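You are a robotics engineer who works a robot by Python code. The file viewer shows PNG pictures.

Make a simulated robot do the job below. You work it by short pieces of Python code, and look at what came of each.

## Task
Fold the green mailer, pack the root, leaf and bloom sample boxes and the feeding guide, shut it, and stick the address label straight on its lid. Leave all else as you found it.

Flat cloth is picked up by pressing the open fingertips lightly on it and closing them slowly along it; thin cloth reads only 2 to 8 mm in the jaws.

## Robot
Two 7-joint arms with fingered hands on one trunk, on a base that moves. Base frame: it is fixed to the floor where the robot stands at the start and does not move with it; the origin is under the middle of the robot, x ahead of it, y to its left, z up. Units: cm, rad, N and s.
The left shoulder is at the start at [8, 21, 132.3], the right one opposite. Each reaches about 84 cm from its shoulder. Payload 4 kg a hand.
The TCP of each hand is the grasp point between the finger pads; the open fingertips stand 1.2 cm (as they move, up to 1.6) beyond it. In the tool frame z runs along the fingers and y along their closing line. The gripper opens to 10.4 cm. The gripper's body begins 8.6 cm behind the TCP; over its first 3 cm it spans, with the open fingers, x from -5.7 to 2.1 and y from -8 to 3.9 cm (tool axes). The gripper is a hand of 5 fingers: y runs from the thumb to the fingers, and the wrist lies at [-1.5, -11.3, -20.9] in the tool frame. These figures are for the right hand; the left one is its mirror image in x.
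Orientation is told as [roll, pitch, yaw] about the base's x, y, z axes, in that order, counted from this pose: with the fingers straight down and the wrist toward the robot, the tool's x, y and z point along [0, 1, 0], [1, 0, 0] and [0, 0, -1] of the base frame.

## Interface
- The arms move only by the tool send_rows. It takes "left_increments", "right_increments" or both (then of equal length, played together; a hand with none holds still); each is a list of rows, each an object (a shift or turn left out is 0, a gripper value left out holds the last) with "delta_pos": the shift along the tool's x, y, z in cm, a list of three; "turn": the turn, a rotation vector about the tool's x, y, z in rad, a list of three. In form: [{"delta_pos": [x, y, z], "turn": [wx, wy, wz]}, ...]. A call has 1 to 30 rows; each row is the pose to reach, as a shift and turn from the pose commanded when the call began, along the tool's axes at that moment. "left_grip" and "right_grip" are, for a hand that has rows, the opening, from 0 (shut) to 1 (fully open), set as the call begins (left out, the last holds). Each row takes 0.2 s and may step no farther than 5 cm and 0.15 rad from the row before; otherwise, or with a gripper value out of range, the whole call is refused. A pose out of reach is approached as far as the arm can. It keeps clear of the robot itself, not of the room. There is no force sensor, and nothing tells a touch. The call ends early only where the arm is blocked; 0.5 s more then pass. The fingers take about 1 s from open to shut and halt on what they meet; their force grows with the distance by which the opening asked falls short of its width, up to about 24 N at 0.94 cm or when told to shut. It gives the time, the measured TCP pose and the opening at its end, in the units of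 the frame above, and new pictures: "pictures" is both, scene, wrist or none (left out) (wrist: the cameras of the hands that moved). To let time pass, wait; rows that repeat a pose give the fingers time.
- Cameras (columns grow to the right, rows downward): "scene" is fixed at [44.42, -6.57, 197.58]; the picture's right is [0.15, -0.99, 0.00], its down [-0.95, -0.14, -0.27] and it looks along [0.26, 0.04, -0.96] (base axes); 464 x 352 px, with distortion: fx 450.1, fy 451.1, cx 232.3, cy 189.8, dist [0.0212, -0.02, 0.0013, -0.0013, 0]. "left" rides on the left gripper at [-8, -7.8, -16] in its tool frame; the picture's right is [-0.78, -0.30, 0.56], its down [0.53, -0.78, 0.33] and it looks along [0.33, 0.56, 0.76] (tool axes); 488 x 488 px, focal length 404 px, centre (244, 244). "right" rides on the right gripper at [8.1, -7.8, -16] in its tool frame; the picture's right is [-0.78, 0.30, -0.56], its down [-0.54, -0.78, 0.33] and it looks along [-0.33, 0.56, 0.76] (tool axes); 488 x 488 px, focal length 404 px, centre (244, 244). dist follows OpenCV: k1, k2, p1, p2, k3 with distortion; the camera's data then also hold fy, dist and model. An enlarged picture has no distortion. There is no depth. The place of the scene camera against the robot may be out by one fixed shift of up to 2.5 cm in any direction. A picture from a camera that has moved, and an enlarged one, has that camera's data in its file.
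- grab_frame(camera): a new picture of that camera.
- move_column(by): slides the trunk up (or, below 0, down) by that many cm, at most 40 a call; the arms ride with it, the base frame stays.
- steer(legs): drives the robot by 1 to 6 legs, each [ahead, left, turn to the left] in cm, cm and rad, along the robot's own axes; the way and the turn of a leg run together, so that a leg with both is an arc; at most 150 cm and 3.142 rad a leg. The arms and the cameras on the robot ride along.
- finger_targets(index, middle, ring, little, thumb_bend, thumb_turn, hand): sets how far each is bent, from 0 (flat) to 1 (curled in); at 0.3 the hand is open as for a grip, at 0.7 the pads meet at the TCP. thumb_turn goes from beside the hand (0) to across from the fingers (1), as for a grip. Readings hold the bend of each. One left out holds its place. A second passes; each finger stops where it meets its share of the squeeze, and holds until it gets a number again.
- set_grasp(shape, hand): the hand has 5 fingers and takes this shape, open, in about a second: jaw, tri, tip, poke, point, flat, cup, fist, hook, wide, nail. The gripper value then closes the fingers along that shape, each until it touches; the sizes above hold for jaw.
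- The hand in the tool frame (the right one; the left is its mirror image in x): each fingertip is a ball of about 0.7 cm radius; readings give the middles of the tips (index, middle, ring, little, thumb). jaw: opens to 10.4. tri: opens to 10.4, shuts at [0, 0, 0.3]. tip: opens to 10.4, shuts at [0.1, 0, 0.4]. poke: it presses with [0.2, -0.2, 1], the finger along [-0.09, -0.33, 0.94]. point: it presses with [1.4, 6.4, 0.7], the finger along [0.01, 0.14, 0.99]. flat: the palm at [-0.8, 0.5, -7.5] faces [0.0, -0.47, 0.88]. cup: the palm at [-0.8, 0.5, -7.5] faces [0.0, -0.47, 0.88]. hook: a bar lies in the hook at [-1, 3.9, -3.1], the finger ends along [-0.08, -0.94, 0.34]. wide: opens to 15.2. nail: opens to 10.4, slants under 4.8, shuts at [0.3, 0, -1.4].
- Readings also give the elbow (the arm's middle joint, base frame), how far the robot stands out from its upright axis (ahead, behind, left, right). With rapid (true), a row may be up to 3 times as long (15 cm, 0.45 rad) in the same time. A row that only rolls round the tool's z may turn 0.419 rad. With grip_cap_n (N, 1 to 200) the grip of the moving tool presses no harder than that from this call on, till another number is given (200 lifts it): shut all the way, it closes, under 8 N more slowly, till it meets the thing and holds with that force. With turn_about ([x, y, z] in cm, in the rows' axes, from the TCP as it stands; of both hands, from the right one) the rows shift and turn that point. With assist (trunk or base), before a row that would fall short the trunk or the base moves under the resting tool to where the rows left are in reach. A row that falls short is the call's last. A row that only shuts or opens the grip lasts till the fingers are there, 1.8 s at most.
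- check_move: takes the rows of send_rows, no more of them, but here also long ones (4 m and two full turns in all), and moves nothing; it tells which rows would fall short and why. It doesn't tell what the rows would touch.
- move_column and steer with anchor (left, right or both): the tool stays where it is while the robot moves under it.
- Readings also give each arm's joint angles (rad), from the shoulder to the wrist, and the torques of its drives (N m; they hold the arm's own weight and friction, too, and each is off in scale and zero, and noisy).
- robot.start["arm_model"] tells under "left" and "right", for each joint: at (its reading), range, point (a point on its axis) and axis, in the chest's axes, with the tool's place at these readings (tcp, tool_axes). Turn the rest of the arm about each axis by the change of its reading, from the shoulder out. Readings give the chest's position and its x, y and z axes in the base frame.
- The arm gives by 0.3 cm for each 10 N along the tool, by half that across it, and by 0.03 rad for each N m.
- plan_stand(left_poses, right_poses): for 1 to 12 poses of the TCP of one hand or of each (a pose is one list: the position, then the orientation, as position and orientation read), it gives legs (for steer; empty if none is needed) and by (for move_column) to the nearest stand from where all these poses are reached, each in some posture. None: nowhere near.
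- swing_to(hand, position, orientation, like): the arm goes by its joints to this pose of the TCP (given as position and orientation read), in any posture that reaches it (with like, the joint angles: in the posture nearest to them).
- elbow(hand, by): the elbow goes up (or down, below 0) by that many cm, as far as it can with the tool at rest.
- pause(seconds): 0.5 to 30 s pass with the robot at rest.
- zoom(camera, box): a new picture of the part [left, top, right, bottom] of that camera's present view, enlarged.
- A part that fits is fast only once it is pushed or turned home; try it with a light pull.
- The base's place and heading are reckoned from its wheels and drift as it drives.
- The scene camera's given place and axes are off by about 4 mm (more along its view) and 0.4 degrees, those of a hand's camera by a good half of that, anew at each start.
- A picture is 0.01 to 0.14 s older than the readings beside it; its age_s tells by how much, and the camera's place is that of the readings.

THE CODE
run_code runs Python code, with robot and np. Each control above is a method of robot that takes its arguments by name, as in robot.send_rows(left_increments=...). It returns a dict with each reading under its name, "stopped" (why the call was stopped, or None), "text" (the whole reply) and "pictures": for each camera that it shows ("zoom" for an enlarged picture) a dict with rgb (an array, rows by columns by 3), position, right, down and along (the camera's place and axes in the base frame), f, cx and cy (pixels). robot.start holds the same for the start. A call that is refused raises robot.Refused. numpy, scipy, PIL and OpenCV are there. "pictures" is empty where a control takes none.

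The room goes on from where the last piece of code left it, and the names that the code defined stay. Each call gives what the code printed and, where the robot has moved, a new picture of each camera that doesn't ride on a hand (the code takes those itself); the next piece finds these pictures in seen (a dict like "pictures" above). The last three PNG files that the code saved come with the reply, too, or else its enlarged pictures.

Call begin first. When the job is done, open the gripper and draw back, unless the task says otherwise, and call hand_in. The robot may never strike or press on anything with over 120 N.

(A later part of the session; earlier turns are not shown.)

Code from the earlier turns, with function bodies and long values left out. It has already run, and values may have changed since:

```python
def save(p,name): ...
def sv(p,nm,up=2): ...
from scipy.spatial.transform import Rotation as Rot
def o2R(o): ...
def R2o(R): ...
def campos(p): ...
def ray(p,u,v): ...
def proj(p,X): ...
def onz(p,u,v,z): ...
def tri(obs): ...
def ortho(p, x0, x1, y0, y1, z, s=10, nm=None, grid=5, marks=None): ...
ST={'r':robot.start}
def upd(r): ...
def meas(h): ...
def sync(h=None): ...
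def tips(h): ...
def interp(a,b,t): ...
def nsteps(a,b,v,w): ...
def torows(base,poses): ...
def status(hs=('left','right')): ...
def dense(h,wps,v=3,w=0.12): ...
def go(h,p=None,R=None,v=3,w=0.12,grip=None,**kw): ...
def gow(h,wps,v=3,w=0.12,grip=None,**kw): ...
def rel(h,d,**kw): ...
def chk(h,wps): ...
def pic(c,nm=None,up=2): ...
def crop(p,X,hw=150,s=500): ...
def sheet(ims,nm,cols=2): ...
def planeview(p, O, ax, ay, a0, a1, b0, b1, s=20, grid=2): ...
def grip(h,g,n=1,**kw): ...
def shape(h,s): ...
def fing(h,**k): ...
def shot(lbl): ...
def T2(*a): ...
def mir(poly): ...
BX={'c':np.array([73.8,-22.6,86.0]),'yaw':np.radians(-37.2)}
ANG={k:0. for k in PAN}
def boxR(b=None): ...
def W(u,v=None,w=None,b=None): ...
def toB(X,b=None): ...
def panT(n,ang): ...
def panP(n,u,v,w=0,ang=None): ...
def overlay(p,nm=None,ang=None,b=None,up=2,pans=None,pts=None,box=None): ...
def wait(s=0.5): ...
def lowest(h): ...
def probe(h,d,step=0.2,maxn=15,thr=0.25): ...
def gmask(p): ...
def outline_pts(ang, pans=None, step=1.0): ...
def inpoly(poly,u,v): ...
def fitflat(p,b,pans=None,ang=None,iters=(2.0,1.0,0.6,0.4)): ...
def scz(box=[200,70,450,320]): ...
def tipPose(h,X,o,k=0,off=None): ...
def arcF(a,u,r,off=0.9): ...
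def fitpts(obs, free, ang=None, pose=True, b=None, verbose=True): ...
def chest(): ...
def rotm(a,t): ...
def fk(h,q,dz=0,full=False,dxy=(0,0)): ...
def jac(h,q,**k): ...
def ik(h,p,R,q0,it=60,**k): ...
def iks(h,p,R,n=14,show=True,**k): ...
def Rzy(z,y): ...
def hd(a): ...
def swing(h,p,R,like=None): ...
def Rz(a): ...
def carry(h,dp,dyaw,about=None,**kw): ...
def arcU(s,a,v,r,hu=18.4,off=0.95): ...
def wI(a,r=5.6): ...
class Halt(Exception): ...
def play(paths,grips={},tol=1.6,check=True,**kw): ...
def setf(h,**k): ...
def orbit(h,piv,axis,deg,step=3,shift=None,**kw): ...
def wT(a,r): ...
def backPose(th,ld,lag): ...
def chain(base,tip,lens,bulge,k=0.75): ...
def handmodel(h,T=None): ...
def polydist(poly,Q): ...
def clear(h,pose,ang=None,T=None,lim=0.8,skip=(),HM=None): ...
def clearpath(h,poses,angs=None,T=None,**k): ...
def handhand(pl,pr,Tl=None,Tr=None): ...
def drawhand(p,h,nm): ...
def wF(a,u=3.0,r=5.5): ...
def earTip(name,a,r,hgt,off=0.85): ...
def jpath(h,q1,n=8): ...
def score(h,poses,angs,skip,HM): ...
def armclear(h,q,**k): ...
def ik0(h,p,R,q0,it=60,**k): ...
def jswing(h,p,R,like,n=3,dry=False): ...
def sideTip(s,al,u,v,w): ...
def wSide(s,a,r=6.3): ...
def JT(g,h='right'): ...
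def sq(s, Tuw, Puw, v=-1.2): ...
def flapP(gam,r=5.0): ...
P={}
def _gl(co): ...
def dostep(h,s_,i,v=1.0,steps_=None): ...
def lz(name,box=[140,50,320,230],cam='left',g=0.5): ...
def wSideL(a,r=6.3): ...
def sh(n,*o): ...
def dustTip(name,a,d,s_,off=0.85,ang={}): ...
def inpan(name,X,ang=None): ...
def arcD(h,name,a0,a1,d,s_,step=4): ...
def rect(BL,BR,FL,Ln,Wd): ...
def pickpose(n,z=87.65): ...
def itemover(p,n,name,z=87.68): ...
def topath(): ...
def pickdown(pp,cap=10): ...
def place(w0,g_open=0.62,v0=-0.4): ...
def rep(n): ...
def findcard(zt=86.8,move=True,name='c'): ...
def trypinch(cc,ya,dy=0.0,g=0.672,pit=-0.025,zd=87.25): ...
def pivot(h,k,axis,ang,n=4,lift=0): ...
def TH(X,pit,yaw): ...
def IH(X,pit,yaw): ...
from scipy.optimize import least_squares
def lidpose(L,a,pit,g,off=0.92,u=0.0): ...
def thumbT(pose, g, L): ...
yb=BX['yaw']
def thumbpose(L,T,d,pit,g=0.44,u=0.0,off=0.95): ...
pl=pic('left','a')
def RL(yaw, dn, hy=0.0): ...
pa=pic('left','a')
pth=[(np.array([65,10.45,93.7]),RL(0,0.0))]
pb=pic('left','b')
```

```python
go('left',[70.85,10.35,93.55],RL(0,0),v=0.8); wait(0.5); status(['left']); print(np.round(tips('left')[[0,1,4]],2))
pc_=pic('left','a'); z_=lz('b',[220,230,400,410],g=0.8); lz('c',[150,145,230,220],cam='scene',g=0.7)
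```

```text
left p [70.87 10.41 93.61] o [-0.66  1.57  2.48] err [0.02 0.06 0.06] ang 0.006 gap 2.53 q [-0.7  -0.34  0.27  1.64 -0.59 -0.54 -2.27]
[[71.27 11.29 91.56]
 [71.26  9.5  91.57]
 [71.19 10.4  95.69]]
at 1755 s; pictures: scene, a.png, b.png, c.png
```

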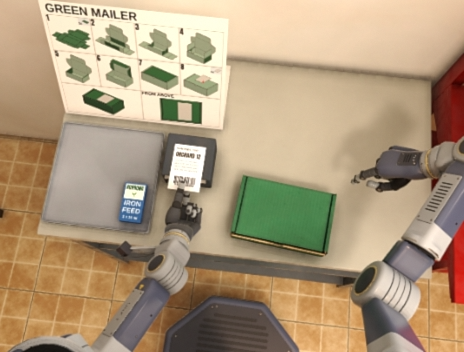

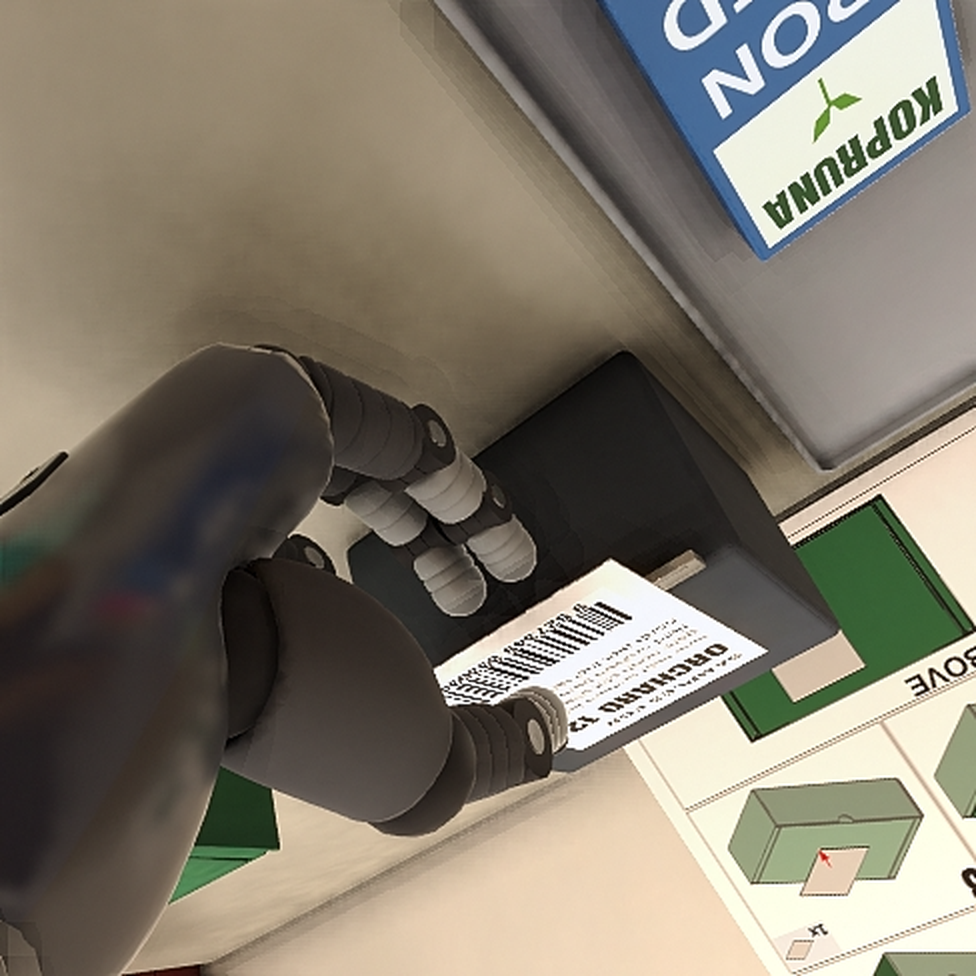

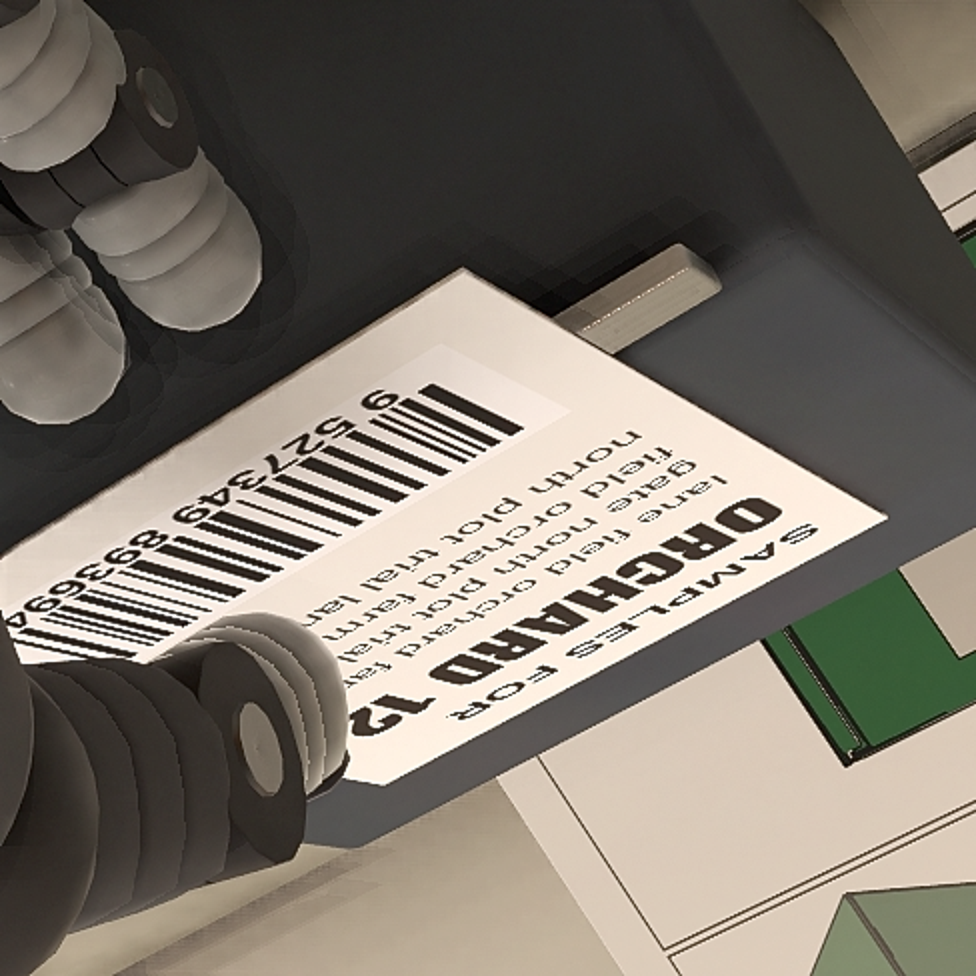

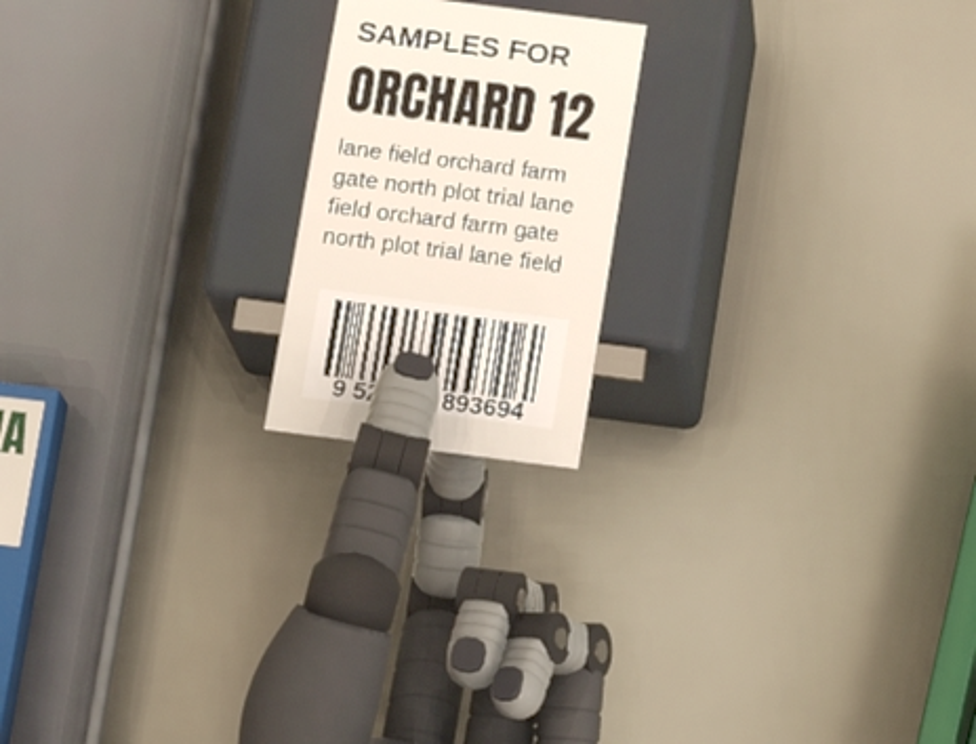

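```python
o,d=ray(pc_,305,280); X=o+d*(70.2-o[0])/d[0]; print(X,T2((pa,625,445),(pc_,610,560),(pb,698,606)))
go('left',[70.85,10.35,float(np.clip(X[2],93.35,93.7))-0.03],RL(0,0),v=0.3)
grip('left',0.0,grip_cap_n=12); wait(0.5); status(['left']); print(np.round(tips('left')[[0,1,4]],2)); lz('a',[220,230,400,410],g=0.8)
rel('left',[-0.6,0,0.25],v=0.2); wait(0.5); status(['left']); print(ST['r']['left_joint torques']); lz('b',[220,230,400,410],g=0.8); lz('c',[150,125,230,200],cam='scene',g=0.7)
```

```text
[70.2  13.92 93.54] (array([70.69, 13.78, 93.31]), [0.01, 0.02, 0.02])
left p [70.86 10.41 93.61] o [-0.65  1.57  2.49] err [0.01 0.06 0.1 ] ang 0.007 gap 0.0 q [-0.7  -0.34  0.27  1.64 -0.59 -0.54 -2.27]
[[71.25 11.27 93.05]
 [71.26  9.42 92.95]
 [71.14 10.42 94.12]]
left p [70.34 10.33 93.72] o [-0.61  1.57  2.52] err [ 0.09 -0.02 -0.04] ang 0.004 gap 0.0 q [-0.7  -0.36  0.25  1.66 -0.61 -0.55 -2.25]
[-0.25, 2.01, 0.71, 6.18, -0.36, 0.66, -0.02]
at 1759 s; pictures: scene, a.png, b.png, c.png
```

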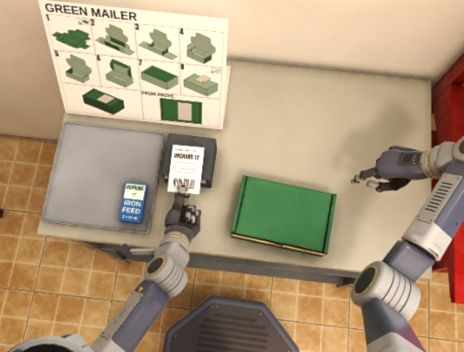

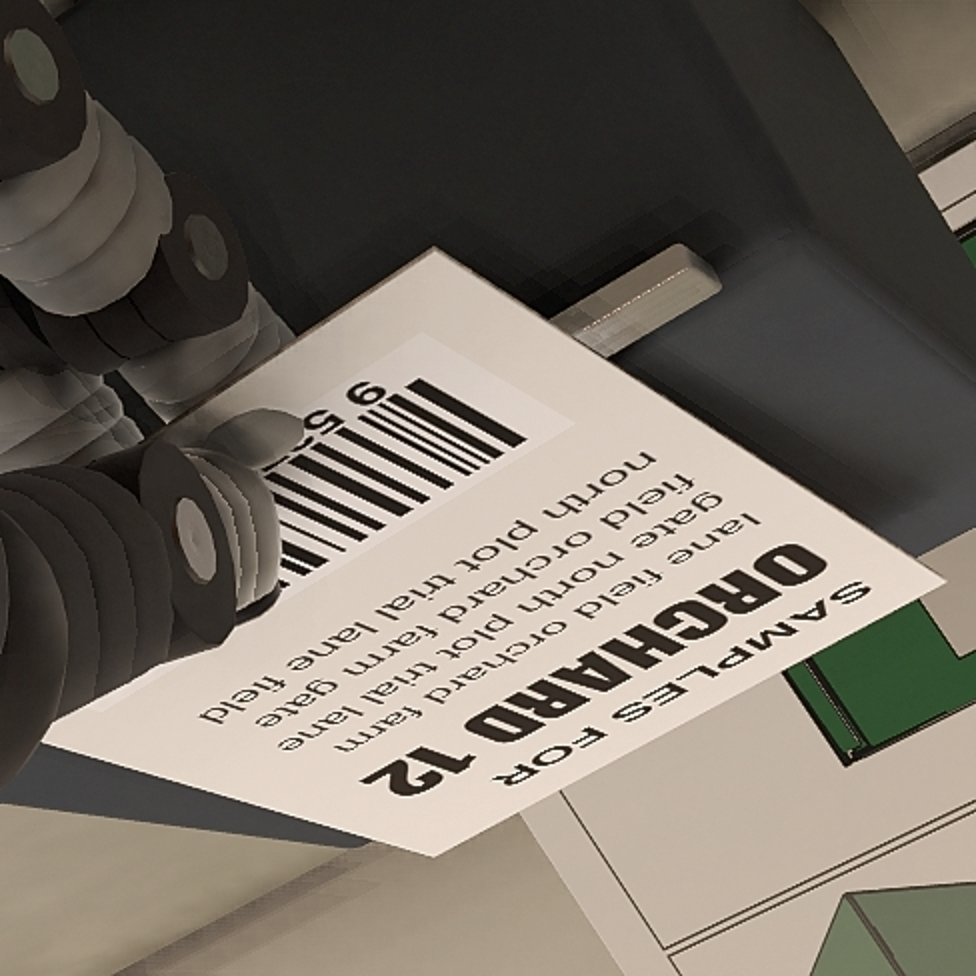

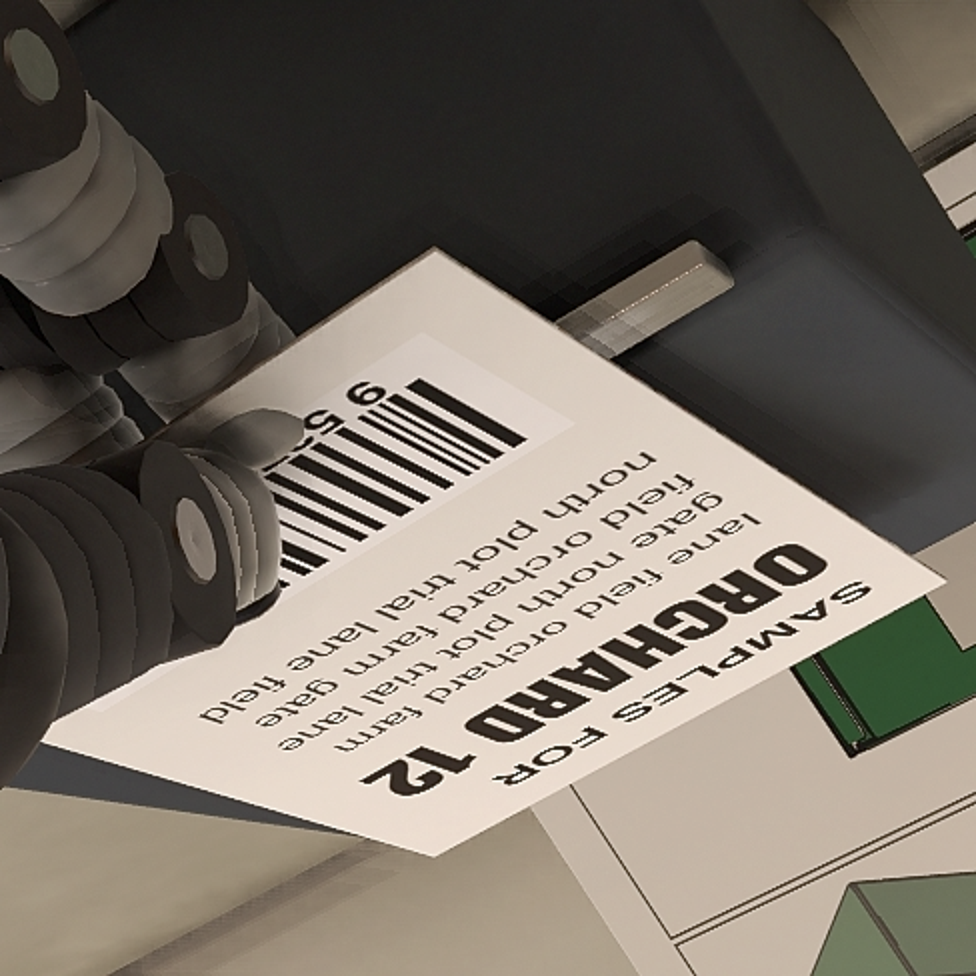

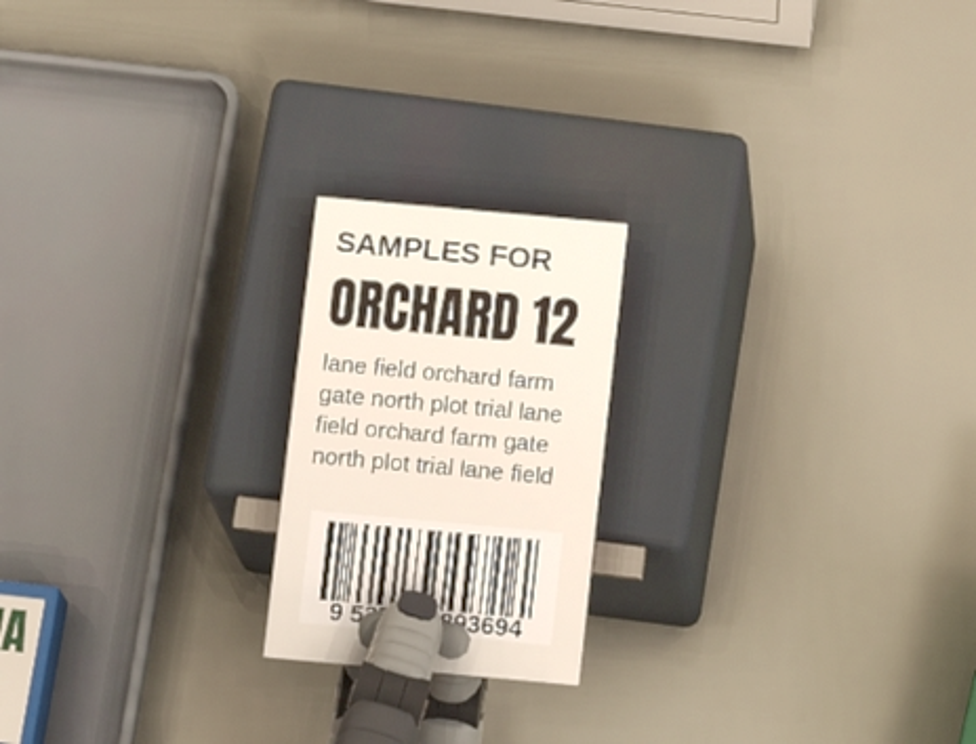

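```python
rel('left',[-2,0,4.5],v=1.0)
pth=[(W(1.96,-4.3,13.5),RL(yb,0.3))]
clearpath('left',dense('left',pth,1),lim=2.0); gow('left',pth,v=1.5,w=0.05); wait(0.5); status(['left'])
PL1=meas('left'); zl=lz('a',[190,220,400,430],g=0.8); zs=lz('c',[222,160,346,262],cam='scene',g=0.8); pl=pic('left','b')
```

```text
left clear: middle1-sideL 1.3@11, middle2-sideL 1.3@11, middle1-spineL 1.3@11, middle2-spineL 1.3@11, middle1-innerL 1.4@12, middle2-innerL 1.4@12, middle1-lid 1.5@12, middle2-lid 1.5@12, middle1-earFL 1.6@11, middle2-earFL 1.6@11, middle1-dustL 1.6@12, middle2-dustL 1.6@12, middle1-tuck 1.7@13, middle2-tuck 1.7@13, middle2-label 1.8@0, middle3-label 1.8@0, middle1-front 1.9@11
left p [ 63.86 -16.01  99.65] o [0.01 1.27 3.08] err [ 0.09 -0.03  0.  ] ang 0.006 gap 0.0 q [-0.93  0.22 -0.23  1.56 -0.5  -1.47 -2.07]
at 1765 s; pictures: scene, a.png, c.png, b.png
```

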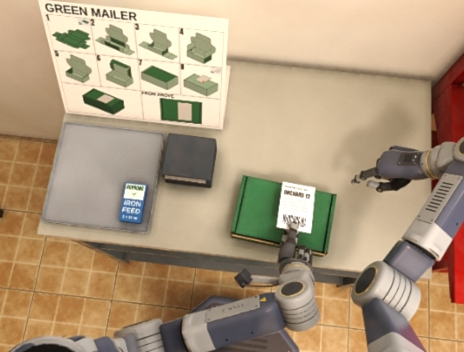

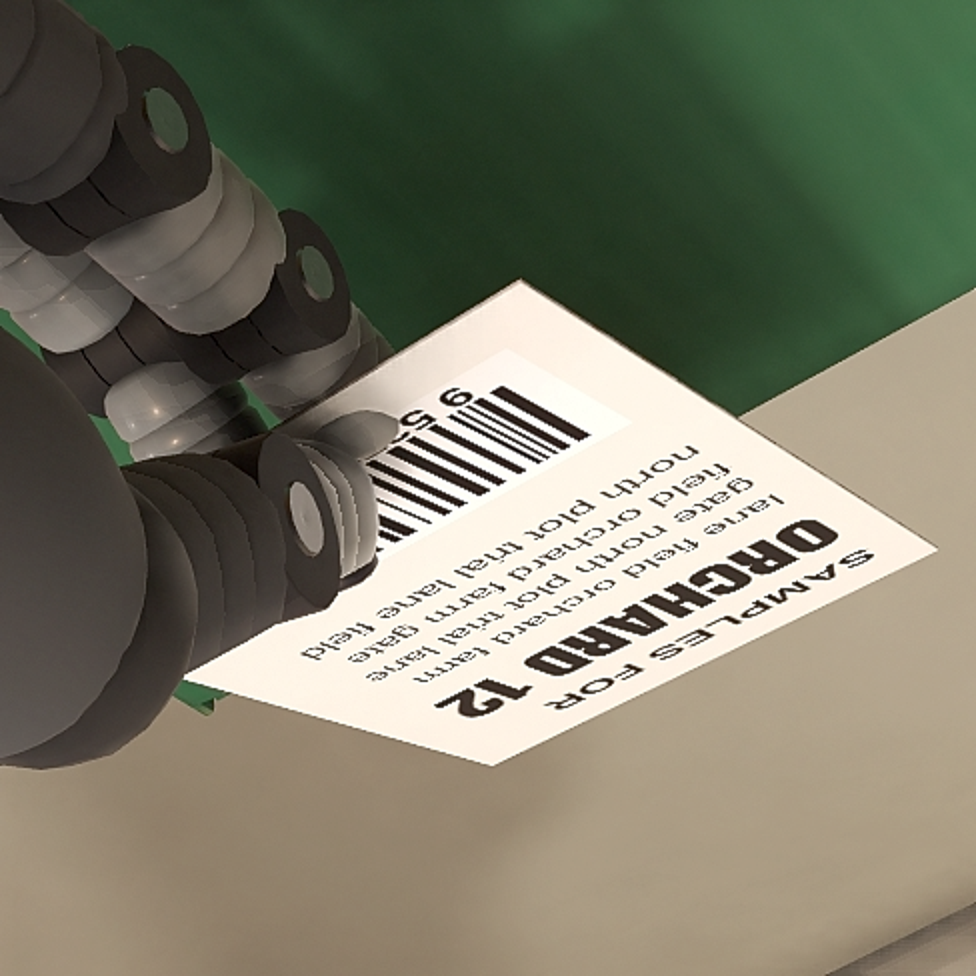

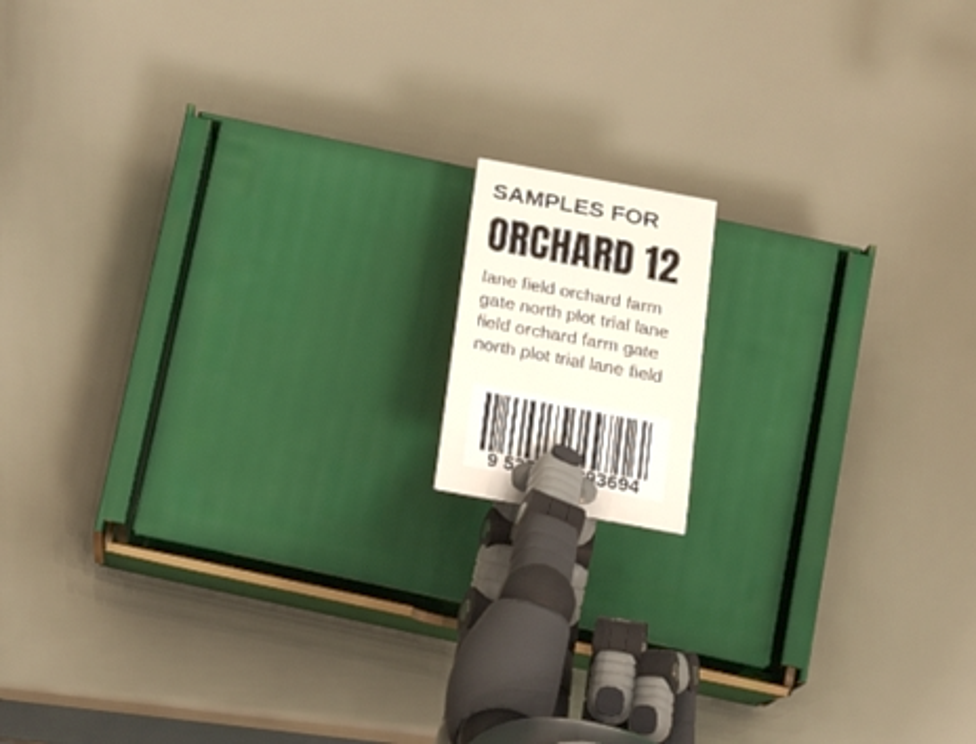

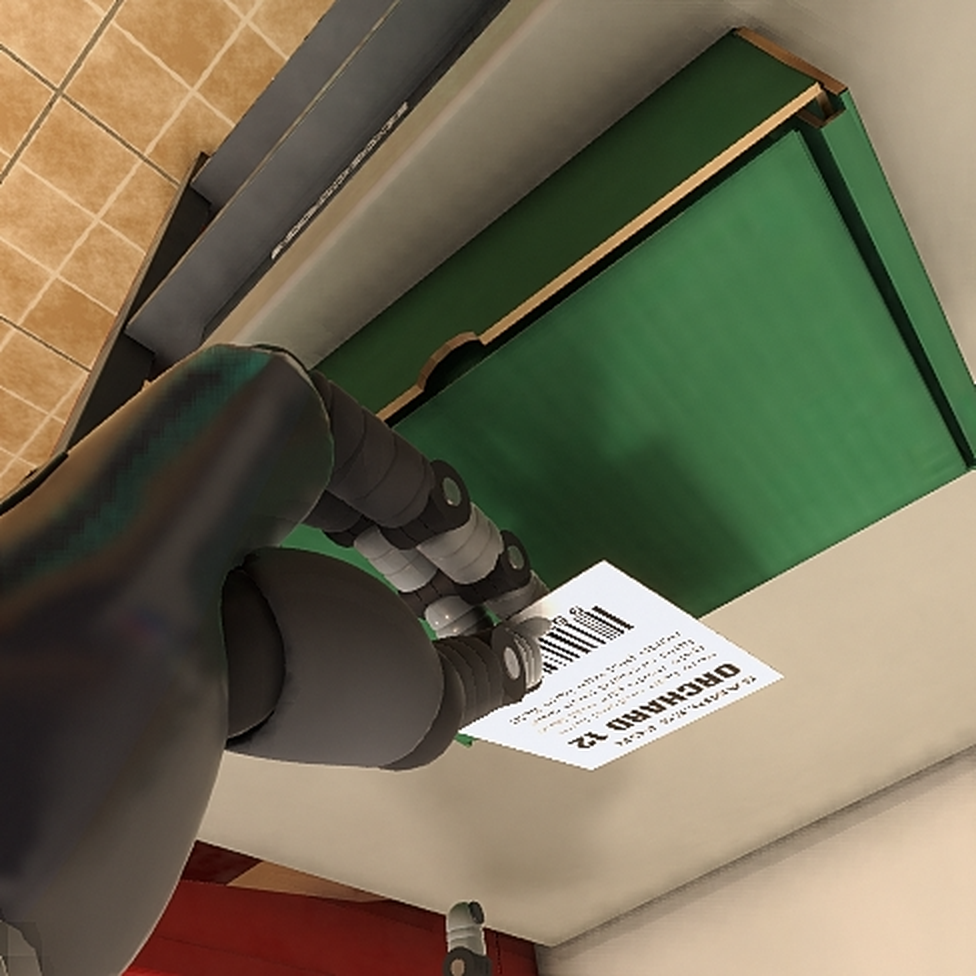

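```python
ss=zs['rgb'].shape[1]/976; sl=zl['rgb'].shape[1]/976
LL=np.array([[5.65,3.75,0],[5.65,-3.75,0],[-5.65,-3.75,0],[-5.65,3.75,0]])  # FL FR NR NL (x fwd,y left)
spx=np.array([[478,158],[717,201],[685,534],[434,489]])*ss; lpx=np.array([[937,549],[493,766],[521,279]])*sl
def f(x):
    X=Rot.from_euler('ZYX',x[3:6]).apply(LL*[x[6],x[7],1])+x[:3]
    return np.r_[((proj(zs,X+np.r_[x[8:10],0])-spx)/ss/31).ravel(),((proj(zl,X[[0,1,3]])-lpx)/sl/90).ravel(),(x[6:8]-1)*2,x[8:10]*0.2]
r=least_squares(f,[68,-16,99,-0.05,0.15,0,1,1,0,0]); print(np.round(r.x,3),np.round(r.fun,2)); xl=r.x
RLb=Rot.from_euler('ZYX',xl[3:6]).as_matrix(); cL=xl[:3]
tL=PL1[1].T@(cL-PL1[0]); RLt=PL1[1].T@RLb; print('in tool',tL,'\n',RLt)
LD=np.array([[6.9,10.1,0],[6.9,-10.1,0],[-6.9,-10.1,0],[-6.9,10.1,0]])
spx2=np.array([[221,122],[839,250],[767,668],[132,536]])*ss; lpx2=np.array([[968,465],[797,130]])/2
def g(x):
    X=Rot.from_euler('ZYX',[x[3],x[4],0]).apply(LD*[x[5],x[6],1])+x[:3]
    return np.r_[((proj(zs,X+np.r_[xl[8:10],0])-spx2)/ss/31).ravel(),((proj(pl,X[[0,3]])-lpx2)/17).ravel()]
r=least_squares(g,[68,-14,93.2,-0.06,0,1,1]); print(np.round(r.x,3),np.round(r.fun,2)); xd=r.x; print(BX)
```

```text
[ 68.9  -16.68  98.4   -0.03   0.21   0.03   1.02   1.02  -0.18   0.43] [ 0.04  0.01  0.    0.02 -0.02  0.01 -0.   -0.04  0.07 -0.05  0.    0.02 -0.04  0.01  0.03  0.04 -0.04  0.09]
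in tool [ 0.35 -0.29  5.22] 
 [[-0.03 -1.    0.02]
 [-0.09 -0.02 -1.  ]
 [ 1.   -0.04 -0.09]]
[ 68.23 -14.61  93.14  -0.07   0.     1.02   1.01] [ 0.13  0.05 -0.07 -0.02  0.07 -0.    0.15 -0.1   0.04 -0.    0.07 -0.17]
{'c': array([ 68.19, -14.31,  86.15]), 'yaw': np.float64(-0.06810875351255646)}
at 1765 s; pictures: none, as the robot has not moved
```

```python
np.set_printoptions(precision=3,suppress=True); print(xl,xd)
BX['c']=np.array([xd[0],xd[1],86.15]); BX['yaw']=xd[3]; yb=xd[3]; ANG['lid']=92
lidc=xd[:3].copy(); Uv=np.array([np.sin(yb),-np.cos(yb),0]); Vv=np.array([np.cos(yb),np.sin(yb),0])
HLn=5.65*xl[6]
def laypose(tau,h=0.0,du=0.0,dv=0.0,dyaw=0.0):
    Rl=Rz(yb+dyaw)@rotm(np.array([0,1.,0]),tau); far=lidc+Uv*(1.96+du)+Vv*(HLn+dv)+[0,0,0.12+h]
    c=far-Rl@np.array([HLn,0,0]); R=Rl@RLt.T; return (c-R@tL,R)
print('lid top model',[np.round(W(panP('lid',2,v_,-0.15)),2) for v_ in (15,27)])
for tau in [0.2,0.25,0.3,0.35]:
    ps=laypose(tau); print(tau,np.round(ps[0],2),clear('left',ps,lim=1.0))
Tr=np.array(ST['r']['right_fingertips']); Rr=o2R([0.15,0.2,1.25]); psr=tipPose('right',lidc+Uv*1.96+Vv*(HLn-0.5)+[0,0,1.0],Rr,off=Tr[0])
print(clear('right',psr,lim=2.0),handhand(laypose(0.28),psr)); print(chk('right',[(psr[0]+[0,0,4],Rr),psr])[:80]); print(chk('left',[laypose(0.28)])[:80])
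```

```text
[ 68.901 -16.68   98.403  -0.029   0.21    0.028   1.016   1.018  -0.18    0.432] [ 68.235 -14.612  93.138  -0.067   0.003   1.017   1.013]
lid top model [array([ 74.41, -17.03,  93.48]), array([ 62.44, -16.23,  93.28])]
0.2 [ 63.19 -15.71  95.58] {('index1', 'front'): 0.7, ('index2', 'front'): 0.5, ('middle1', 'front'): -0.2, ('middle2', 'front'): -0.8, ('index2', 'lid'): 0.6, ('index3', 'lid'): 0.7, ('middle1', 'lid'): 1.0, ('middle2', 'lid'): -0.6, ('middle3', 'lid'): -0.4, ('index2', 'tuck'): 0.7, ('index3', 'tuck'): 0.9, ('middle1', 'tuck'): 0.8, ('middle2', 'tuck'): -0.5, ('middle3', 'tuck'): 0.1}
0.25 [ 63.32 -15.72  96.11] {('middle1', 'front'): -0.1, ('middle2', 'front'): -0.4, ('middle1', 'lid'): 1.0, ('middle2', 'lid'): -0.0, ('middle3', 'lid'): 0.2, ('middle1', 'tuck'): 0.9, ('middle2', 'tuck'): -0.0, ('middle3', 'tuck'): 0.6}
0.3 [ 63.48 -15.73  96.64] {('middle1', 'front'): 0.3, ('middle2', 'front'): 0.3, ('middle2', 'lid'): 0.5, ('middle3', 'lid'): 0.7, ('middle2', 'tuck'): 0.6}
0.35 [ 63.66 -15.74  97.15] {('middle1', 'front'): 0.9, ('middle2', 'front'): 0.9}
{('index2', 'back'): 1.9, ('index3', 'back'): 1.3, ('index2', 'lid'): 1.3, ('index3', 'lid'): -0.0} (7.8, 'thumb3', 'thumb3')
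every row is in reach
right fingertips at the last pose, as now bent (base frame
every row is in reach
left fingertips at the last pose, as now bent (base frame)
at 1765 s; pictures: scene
```

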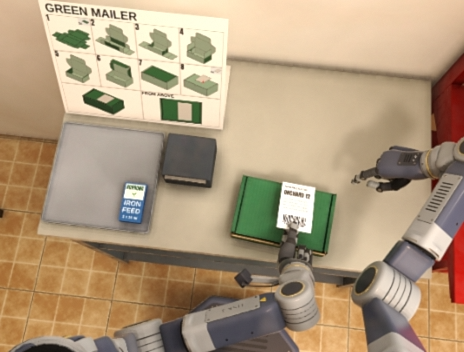

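```python
lidc[2]=93.40
gow('left',[laypose(0.32,h=0.7)],v=0.6,w=0.03); wait(0.5)
gow('right',[tipPose('right',lidc+Uv*4+Vv*(HLn+3)+[0,0,4.0],Rr,off=Tr[0])],v=2); wait(0.5); status()
PL2=meas('left'); zl=lz('a',[190,220,400,430],g=0.8); zs=lz('c',[222,160,346,262],cam='scene',g=0.8); pr=pic('right','b')
```

```text
left p [ 63.56 -15.86  97.64] o [0.083 1.161 3.125] err [ 0.014 -0.128 -0.167] ang 0.003 gap 0.0 q [-0.901  0.215 -0.201  1.56  -0.375 -1.461 -2.143]
right p [ 76.08 -25.32  98.32] o [0.147 0.197 1.249] err [ 0.104  0.141 -0.111] ang 0.004 gap 0.0 q [-0.005  0.658  0.223  1.11   0.337 -1.794 -1.285]
at 1768 s; pictures: scene, a.png, c.png, b.png
```

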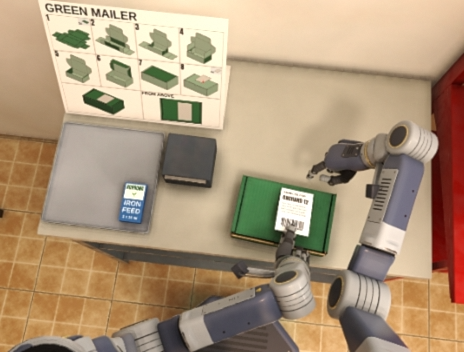

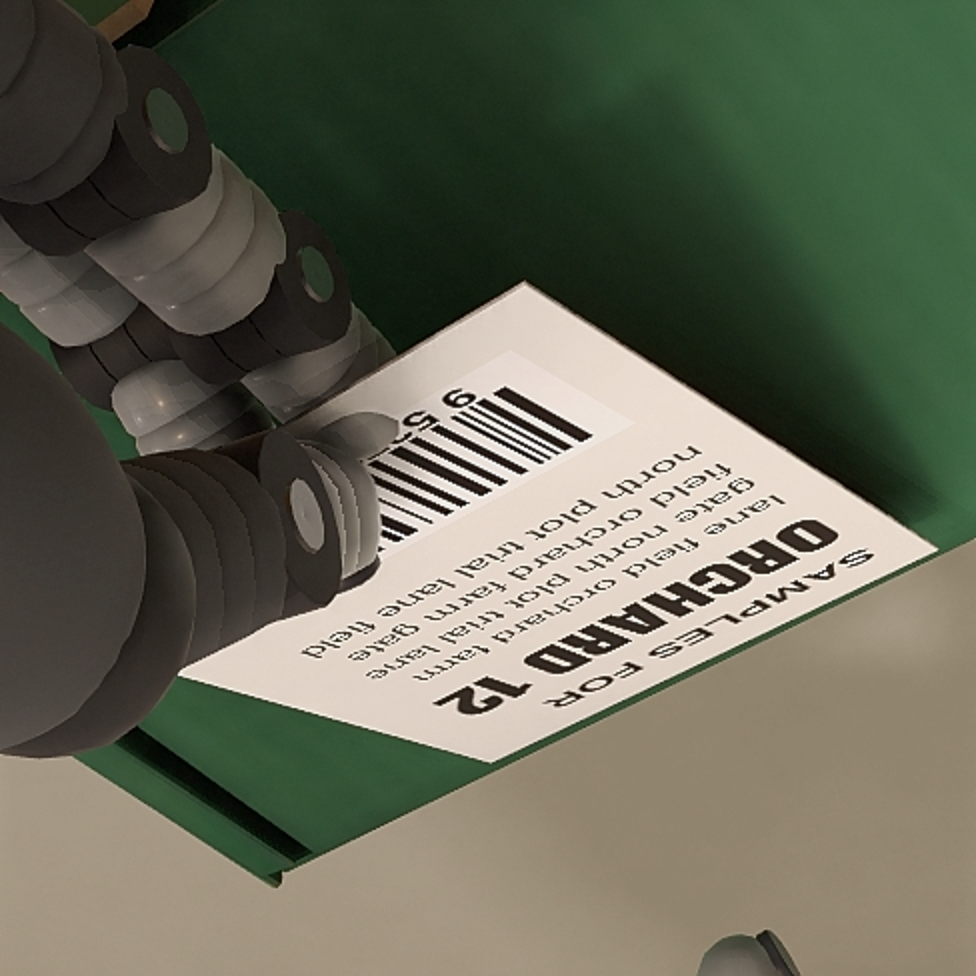

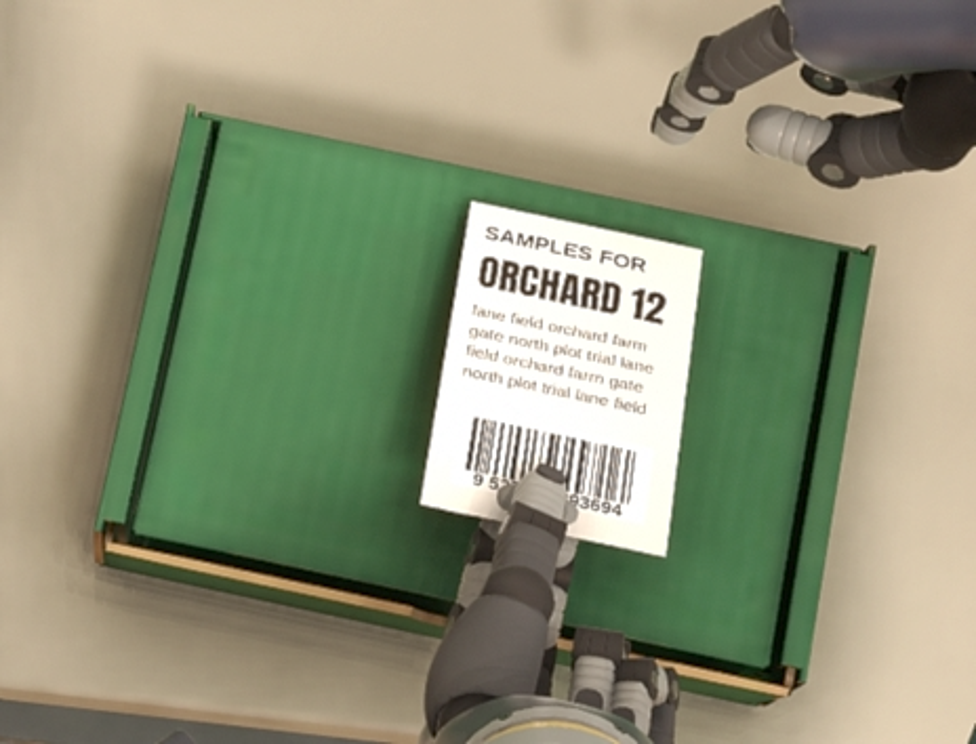

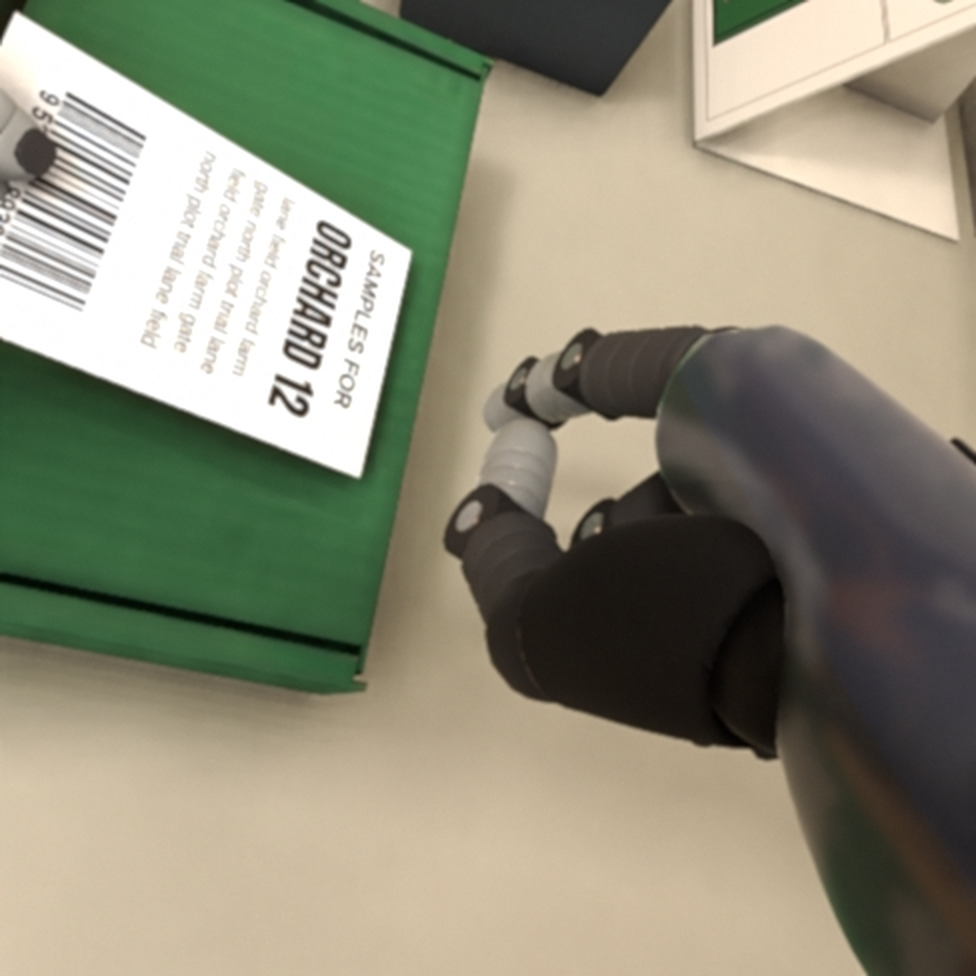

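```python
def farc():
    z_=robot.zoom(camera='left',box=[270,300,400,400])['pictures']['zoom']; im=np.asarray(z_['rgb']).astype(int); m=(im.min(2)>0.85*np.percentile(im.min(2),90))
    ys,xs=np.nonzero(m); k=im.shape[1]/130; i=np.argmax(xs); j=np.argmax(ys); return np.round(np.array([xs[i],ys[i],xs[j],ys[j]])/k,1)
c0=farc(); print(c0)
for h in [0.45,0.25,0.1,-0.05,-0.2,-0.35,-0.5]:
    gow('left',[laypose(0.32,h=h)],v=0.3); wait(0.5); c1=farc(); print(h,np.round(meas('left')[0],2),c1-c0)
    if (c1-c0)[1]>1.2 and (c1-c0)[3]>1.2: break
hh=h; lz('a',[190,220,400,430],g=0.8); pic('right','b')
```

```text
[121.5  53.   25.   98.8]
0.45 [ 63.58 -15.73  97.4 ] [0.  0.  0.3 0. ]
0.25 [ 63.52 -15.8   97.39] [0. 0. 0. 0.]
0.1 [ 63.54 -15.76  97.07] [0. 0. 0. 0.]
-0.05 [ 63.48 -15.78  96.96] [0. 0. 0. 0.]
-0.2 [ 63.61 -15.67  96.82] [ 0.   0.3 -0.2  0.3]
-0.35 [ 63.56 -15.71  96.65] [1.3 1.9 1.4 2.7]
at 1775 s; pictures: scene, a.png, b.png
```

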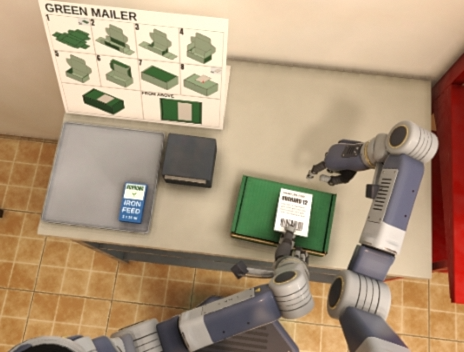

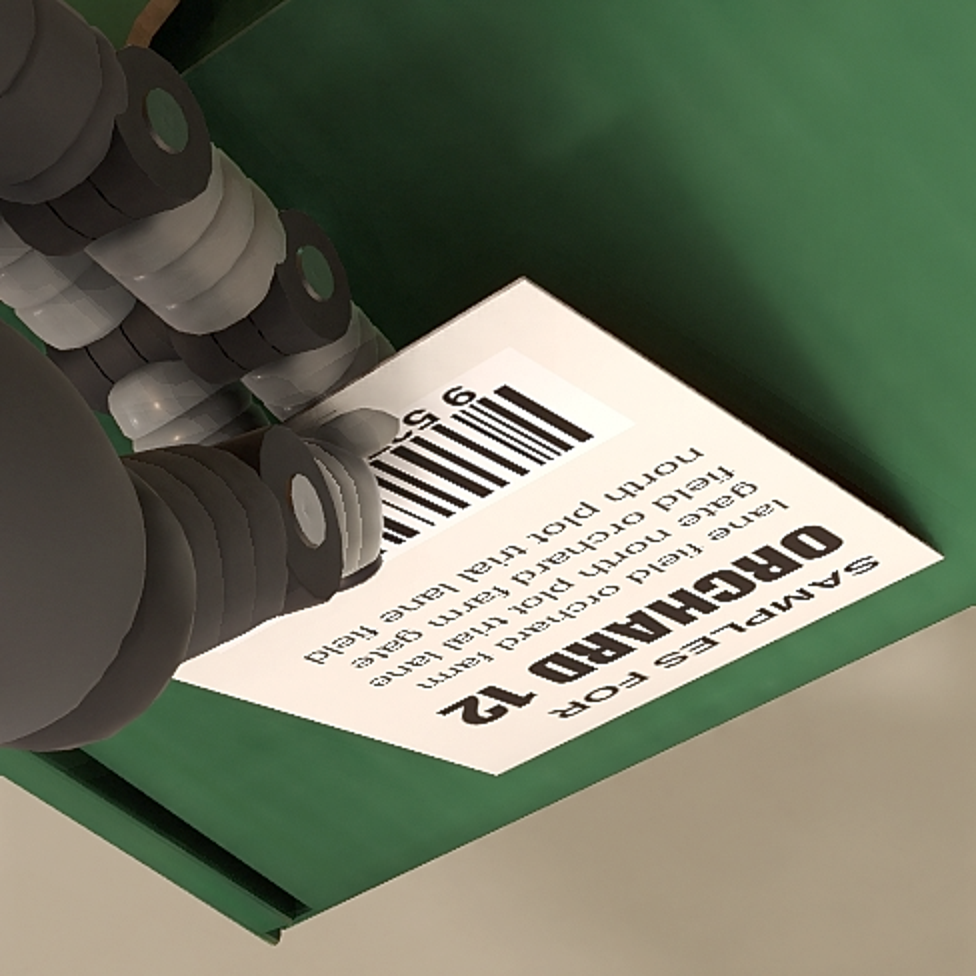

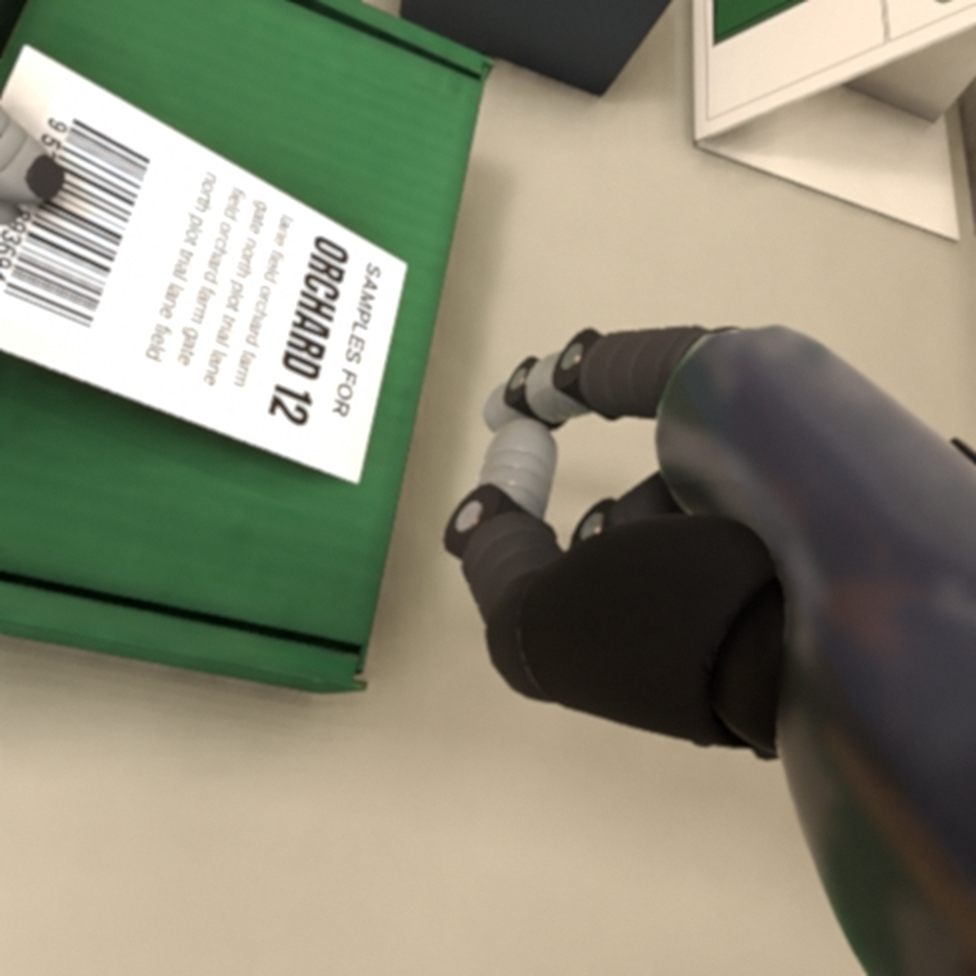

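```python
pr=P['right']; A=onz(pr,407/2,264/2,93.38); B=onz(pr,359/2,483/2,93.38); C=onz(pr,487/2,70/2,93.4); D=onz(pr,362/2,672/2,93.4)
print(A,B,np.linalg.norm(A-B),'label yaw',np.degrees(np.arctan2(*(A-B)[:2])),'lid yaw',np.degrees(np.arctan2(*(C-D)[:2])),'margins',(C-A)@Vv,(D-B)@Vv,toB((A+B)/2))
M=(A+B)/2; Xp=M-Vv*0.6
gow('right',[tipPose('right',np.r_[Xp[:2],95.6],Rr,off=Tr[0])],v=1.2); wait(0.5); e=tips('right')[0]-np.r_[Xp[:2],95.6]; print(e); Xp=Xp-np.r_[e[:2],0]*0.7
gow('right',[tipPose('right',np.r_[Xp[:2],94.6],Rr,off=Tr[0])],v=0.4); probe('right',[0,0,-1],step=0.12,maxn=6,thr=0.16)
pic('right','b'); lz('a',[190,220,400,430],g=0.8); lz('c',[222,160,346,262],cam='scene',g=0.8)
```

```text
[ 74.304 -12.662  93.38 ] [ 73.75 -20.5   93.38] 7.857137523422531 label yaw 4.039968472616462 lid yaw 4.383879973600476 margins 1.408458284999167 1.2205478779645247 [1.578 5.91  7.23 ]
[ 0.021  0.026 -0.144]
-95.51 e 0.21 [ -94.286 -100.831 -101.214 -101.498  -97.528] [ 0.67 14.02  0.09  4.68  0.8   0.   -0.16]
-95.39 e 0.08 [ -94.296 -100.841 -101.224 -101.508  -97.538] [ 0.49 14.28 -0.2   4.28  0.73  0.05 -0.12]
-95.27 e -0.16 [ -94.4   -100.96  -101.34  -101.623  -97.659] [ 0.39 13.5  -0.14  3.97  0.74  0.06 -0.14]
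at 1779 s; pictures: scene, b.png, a.png, c.png
```

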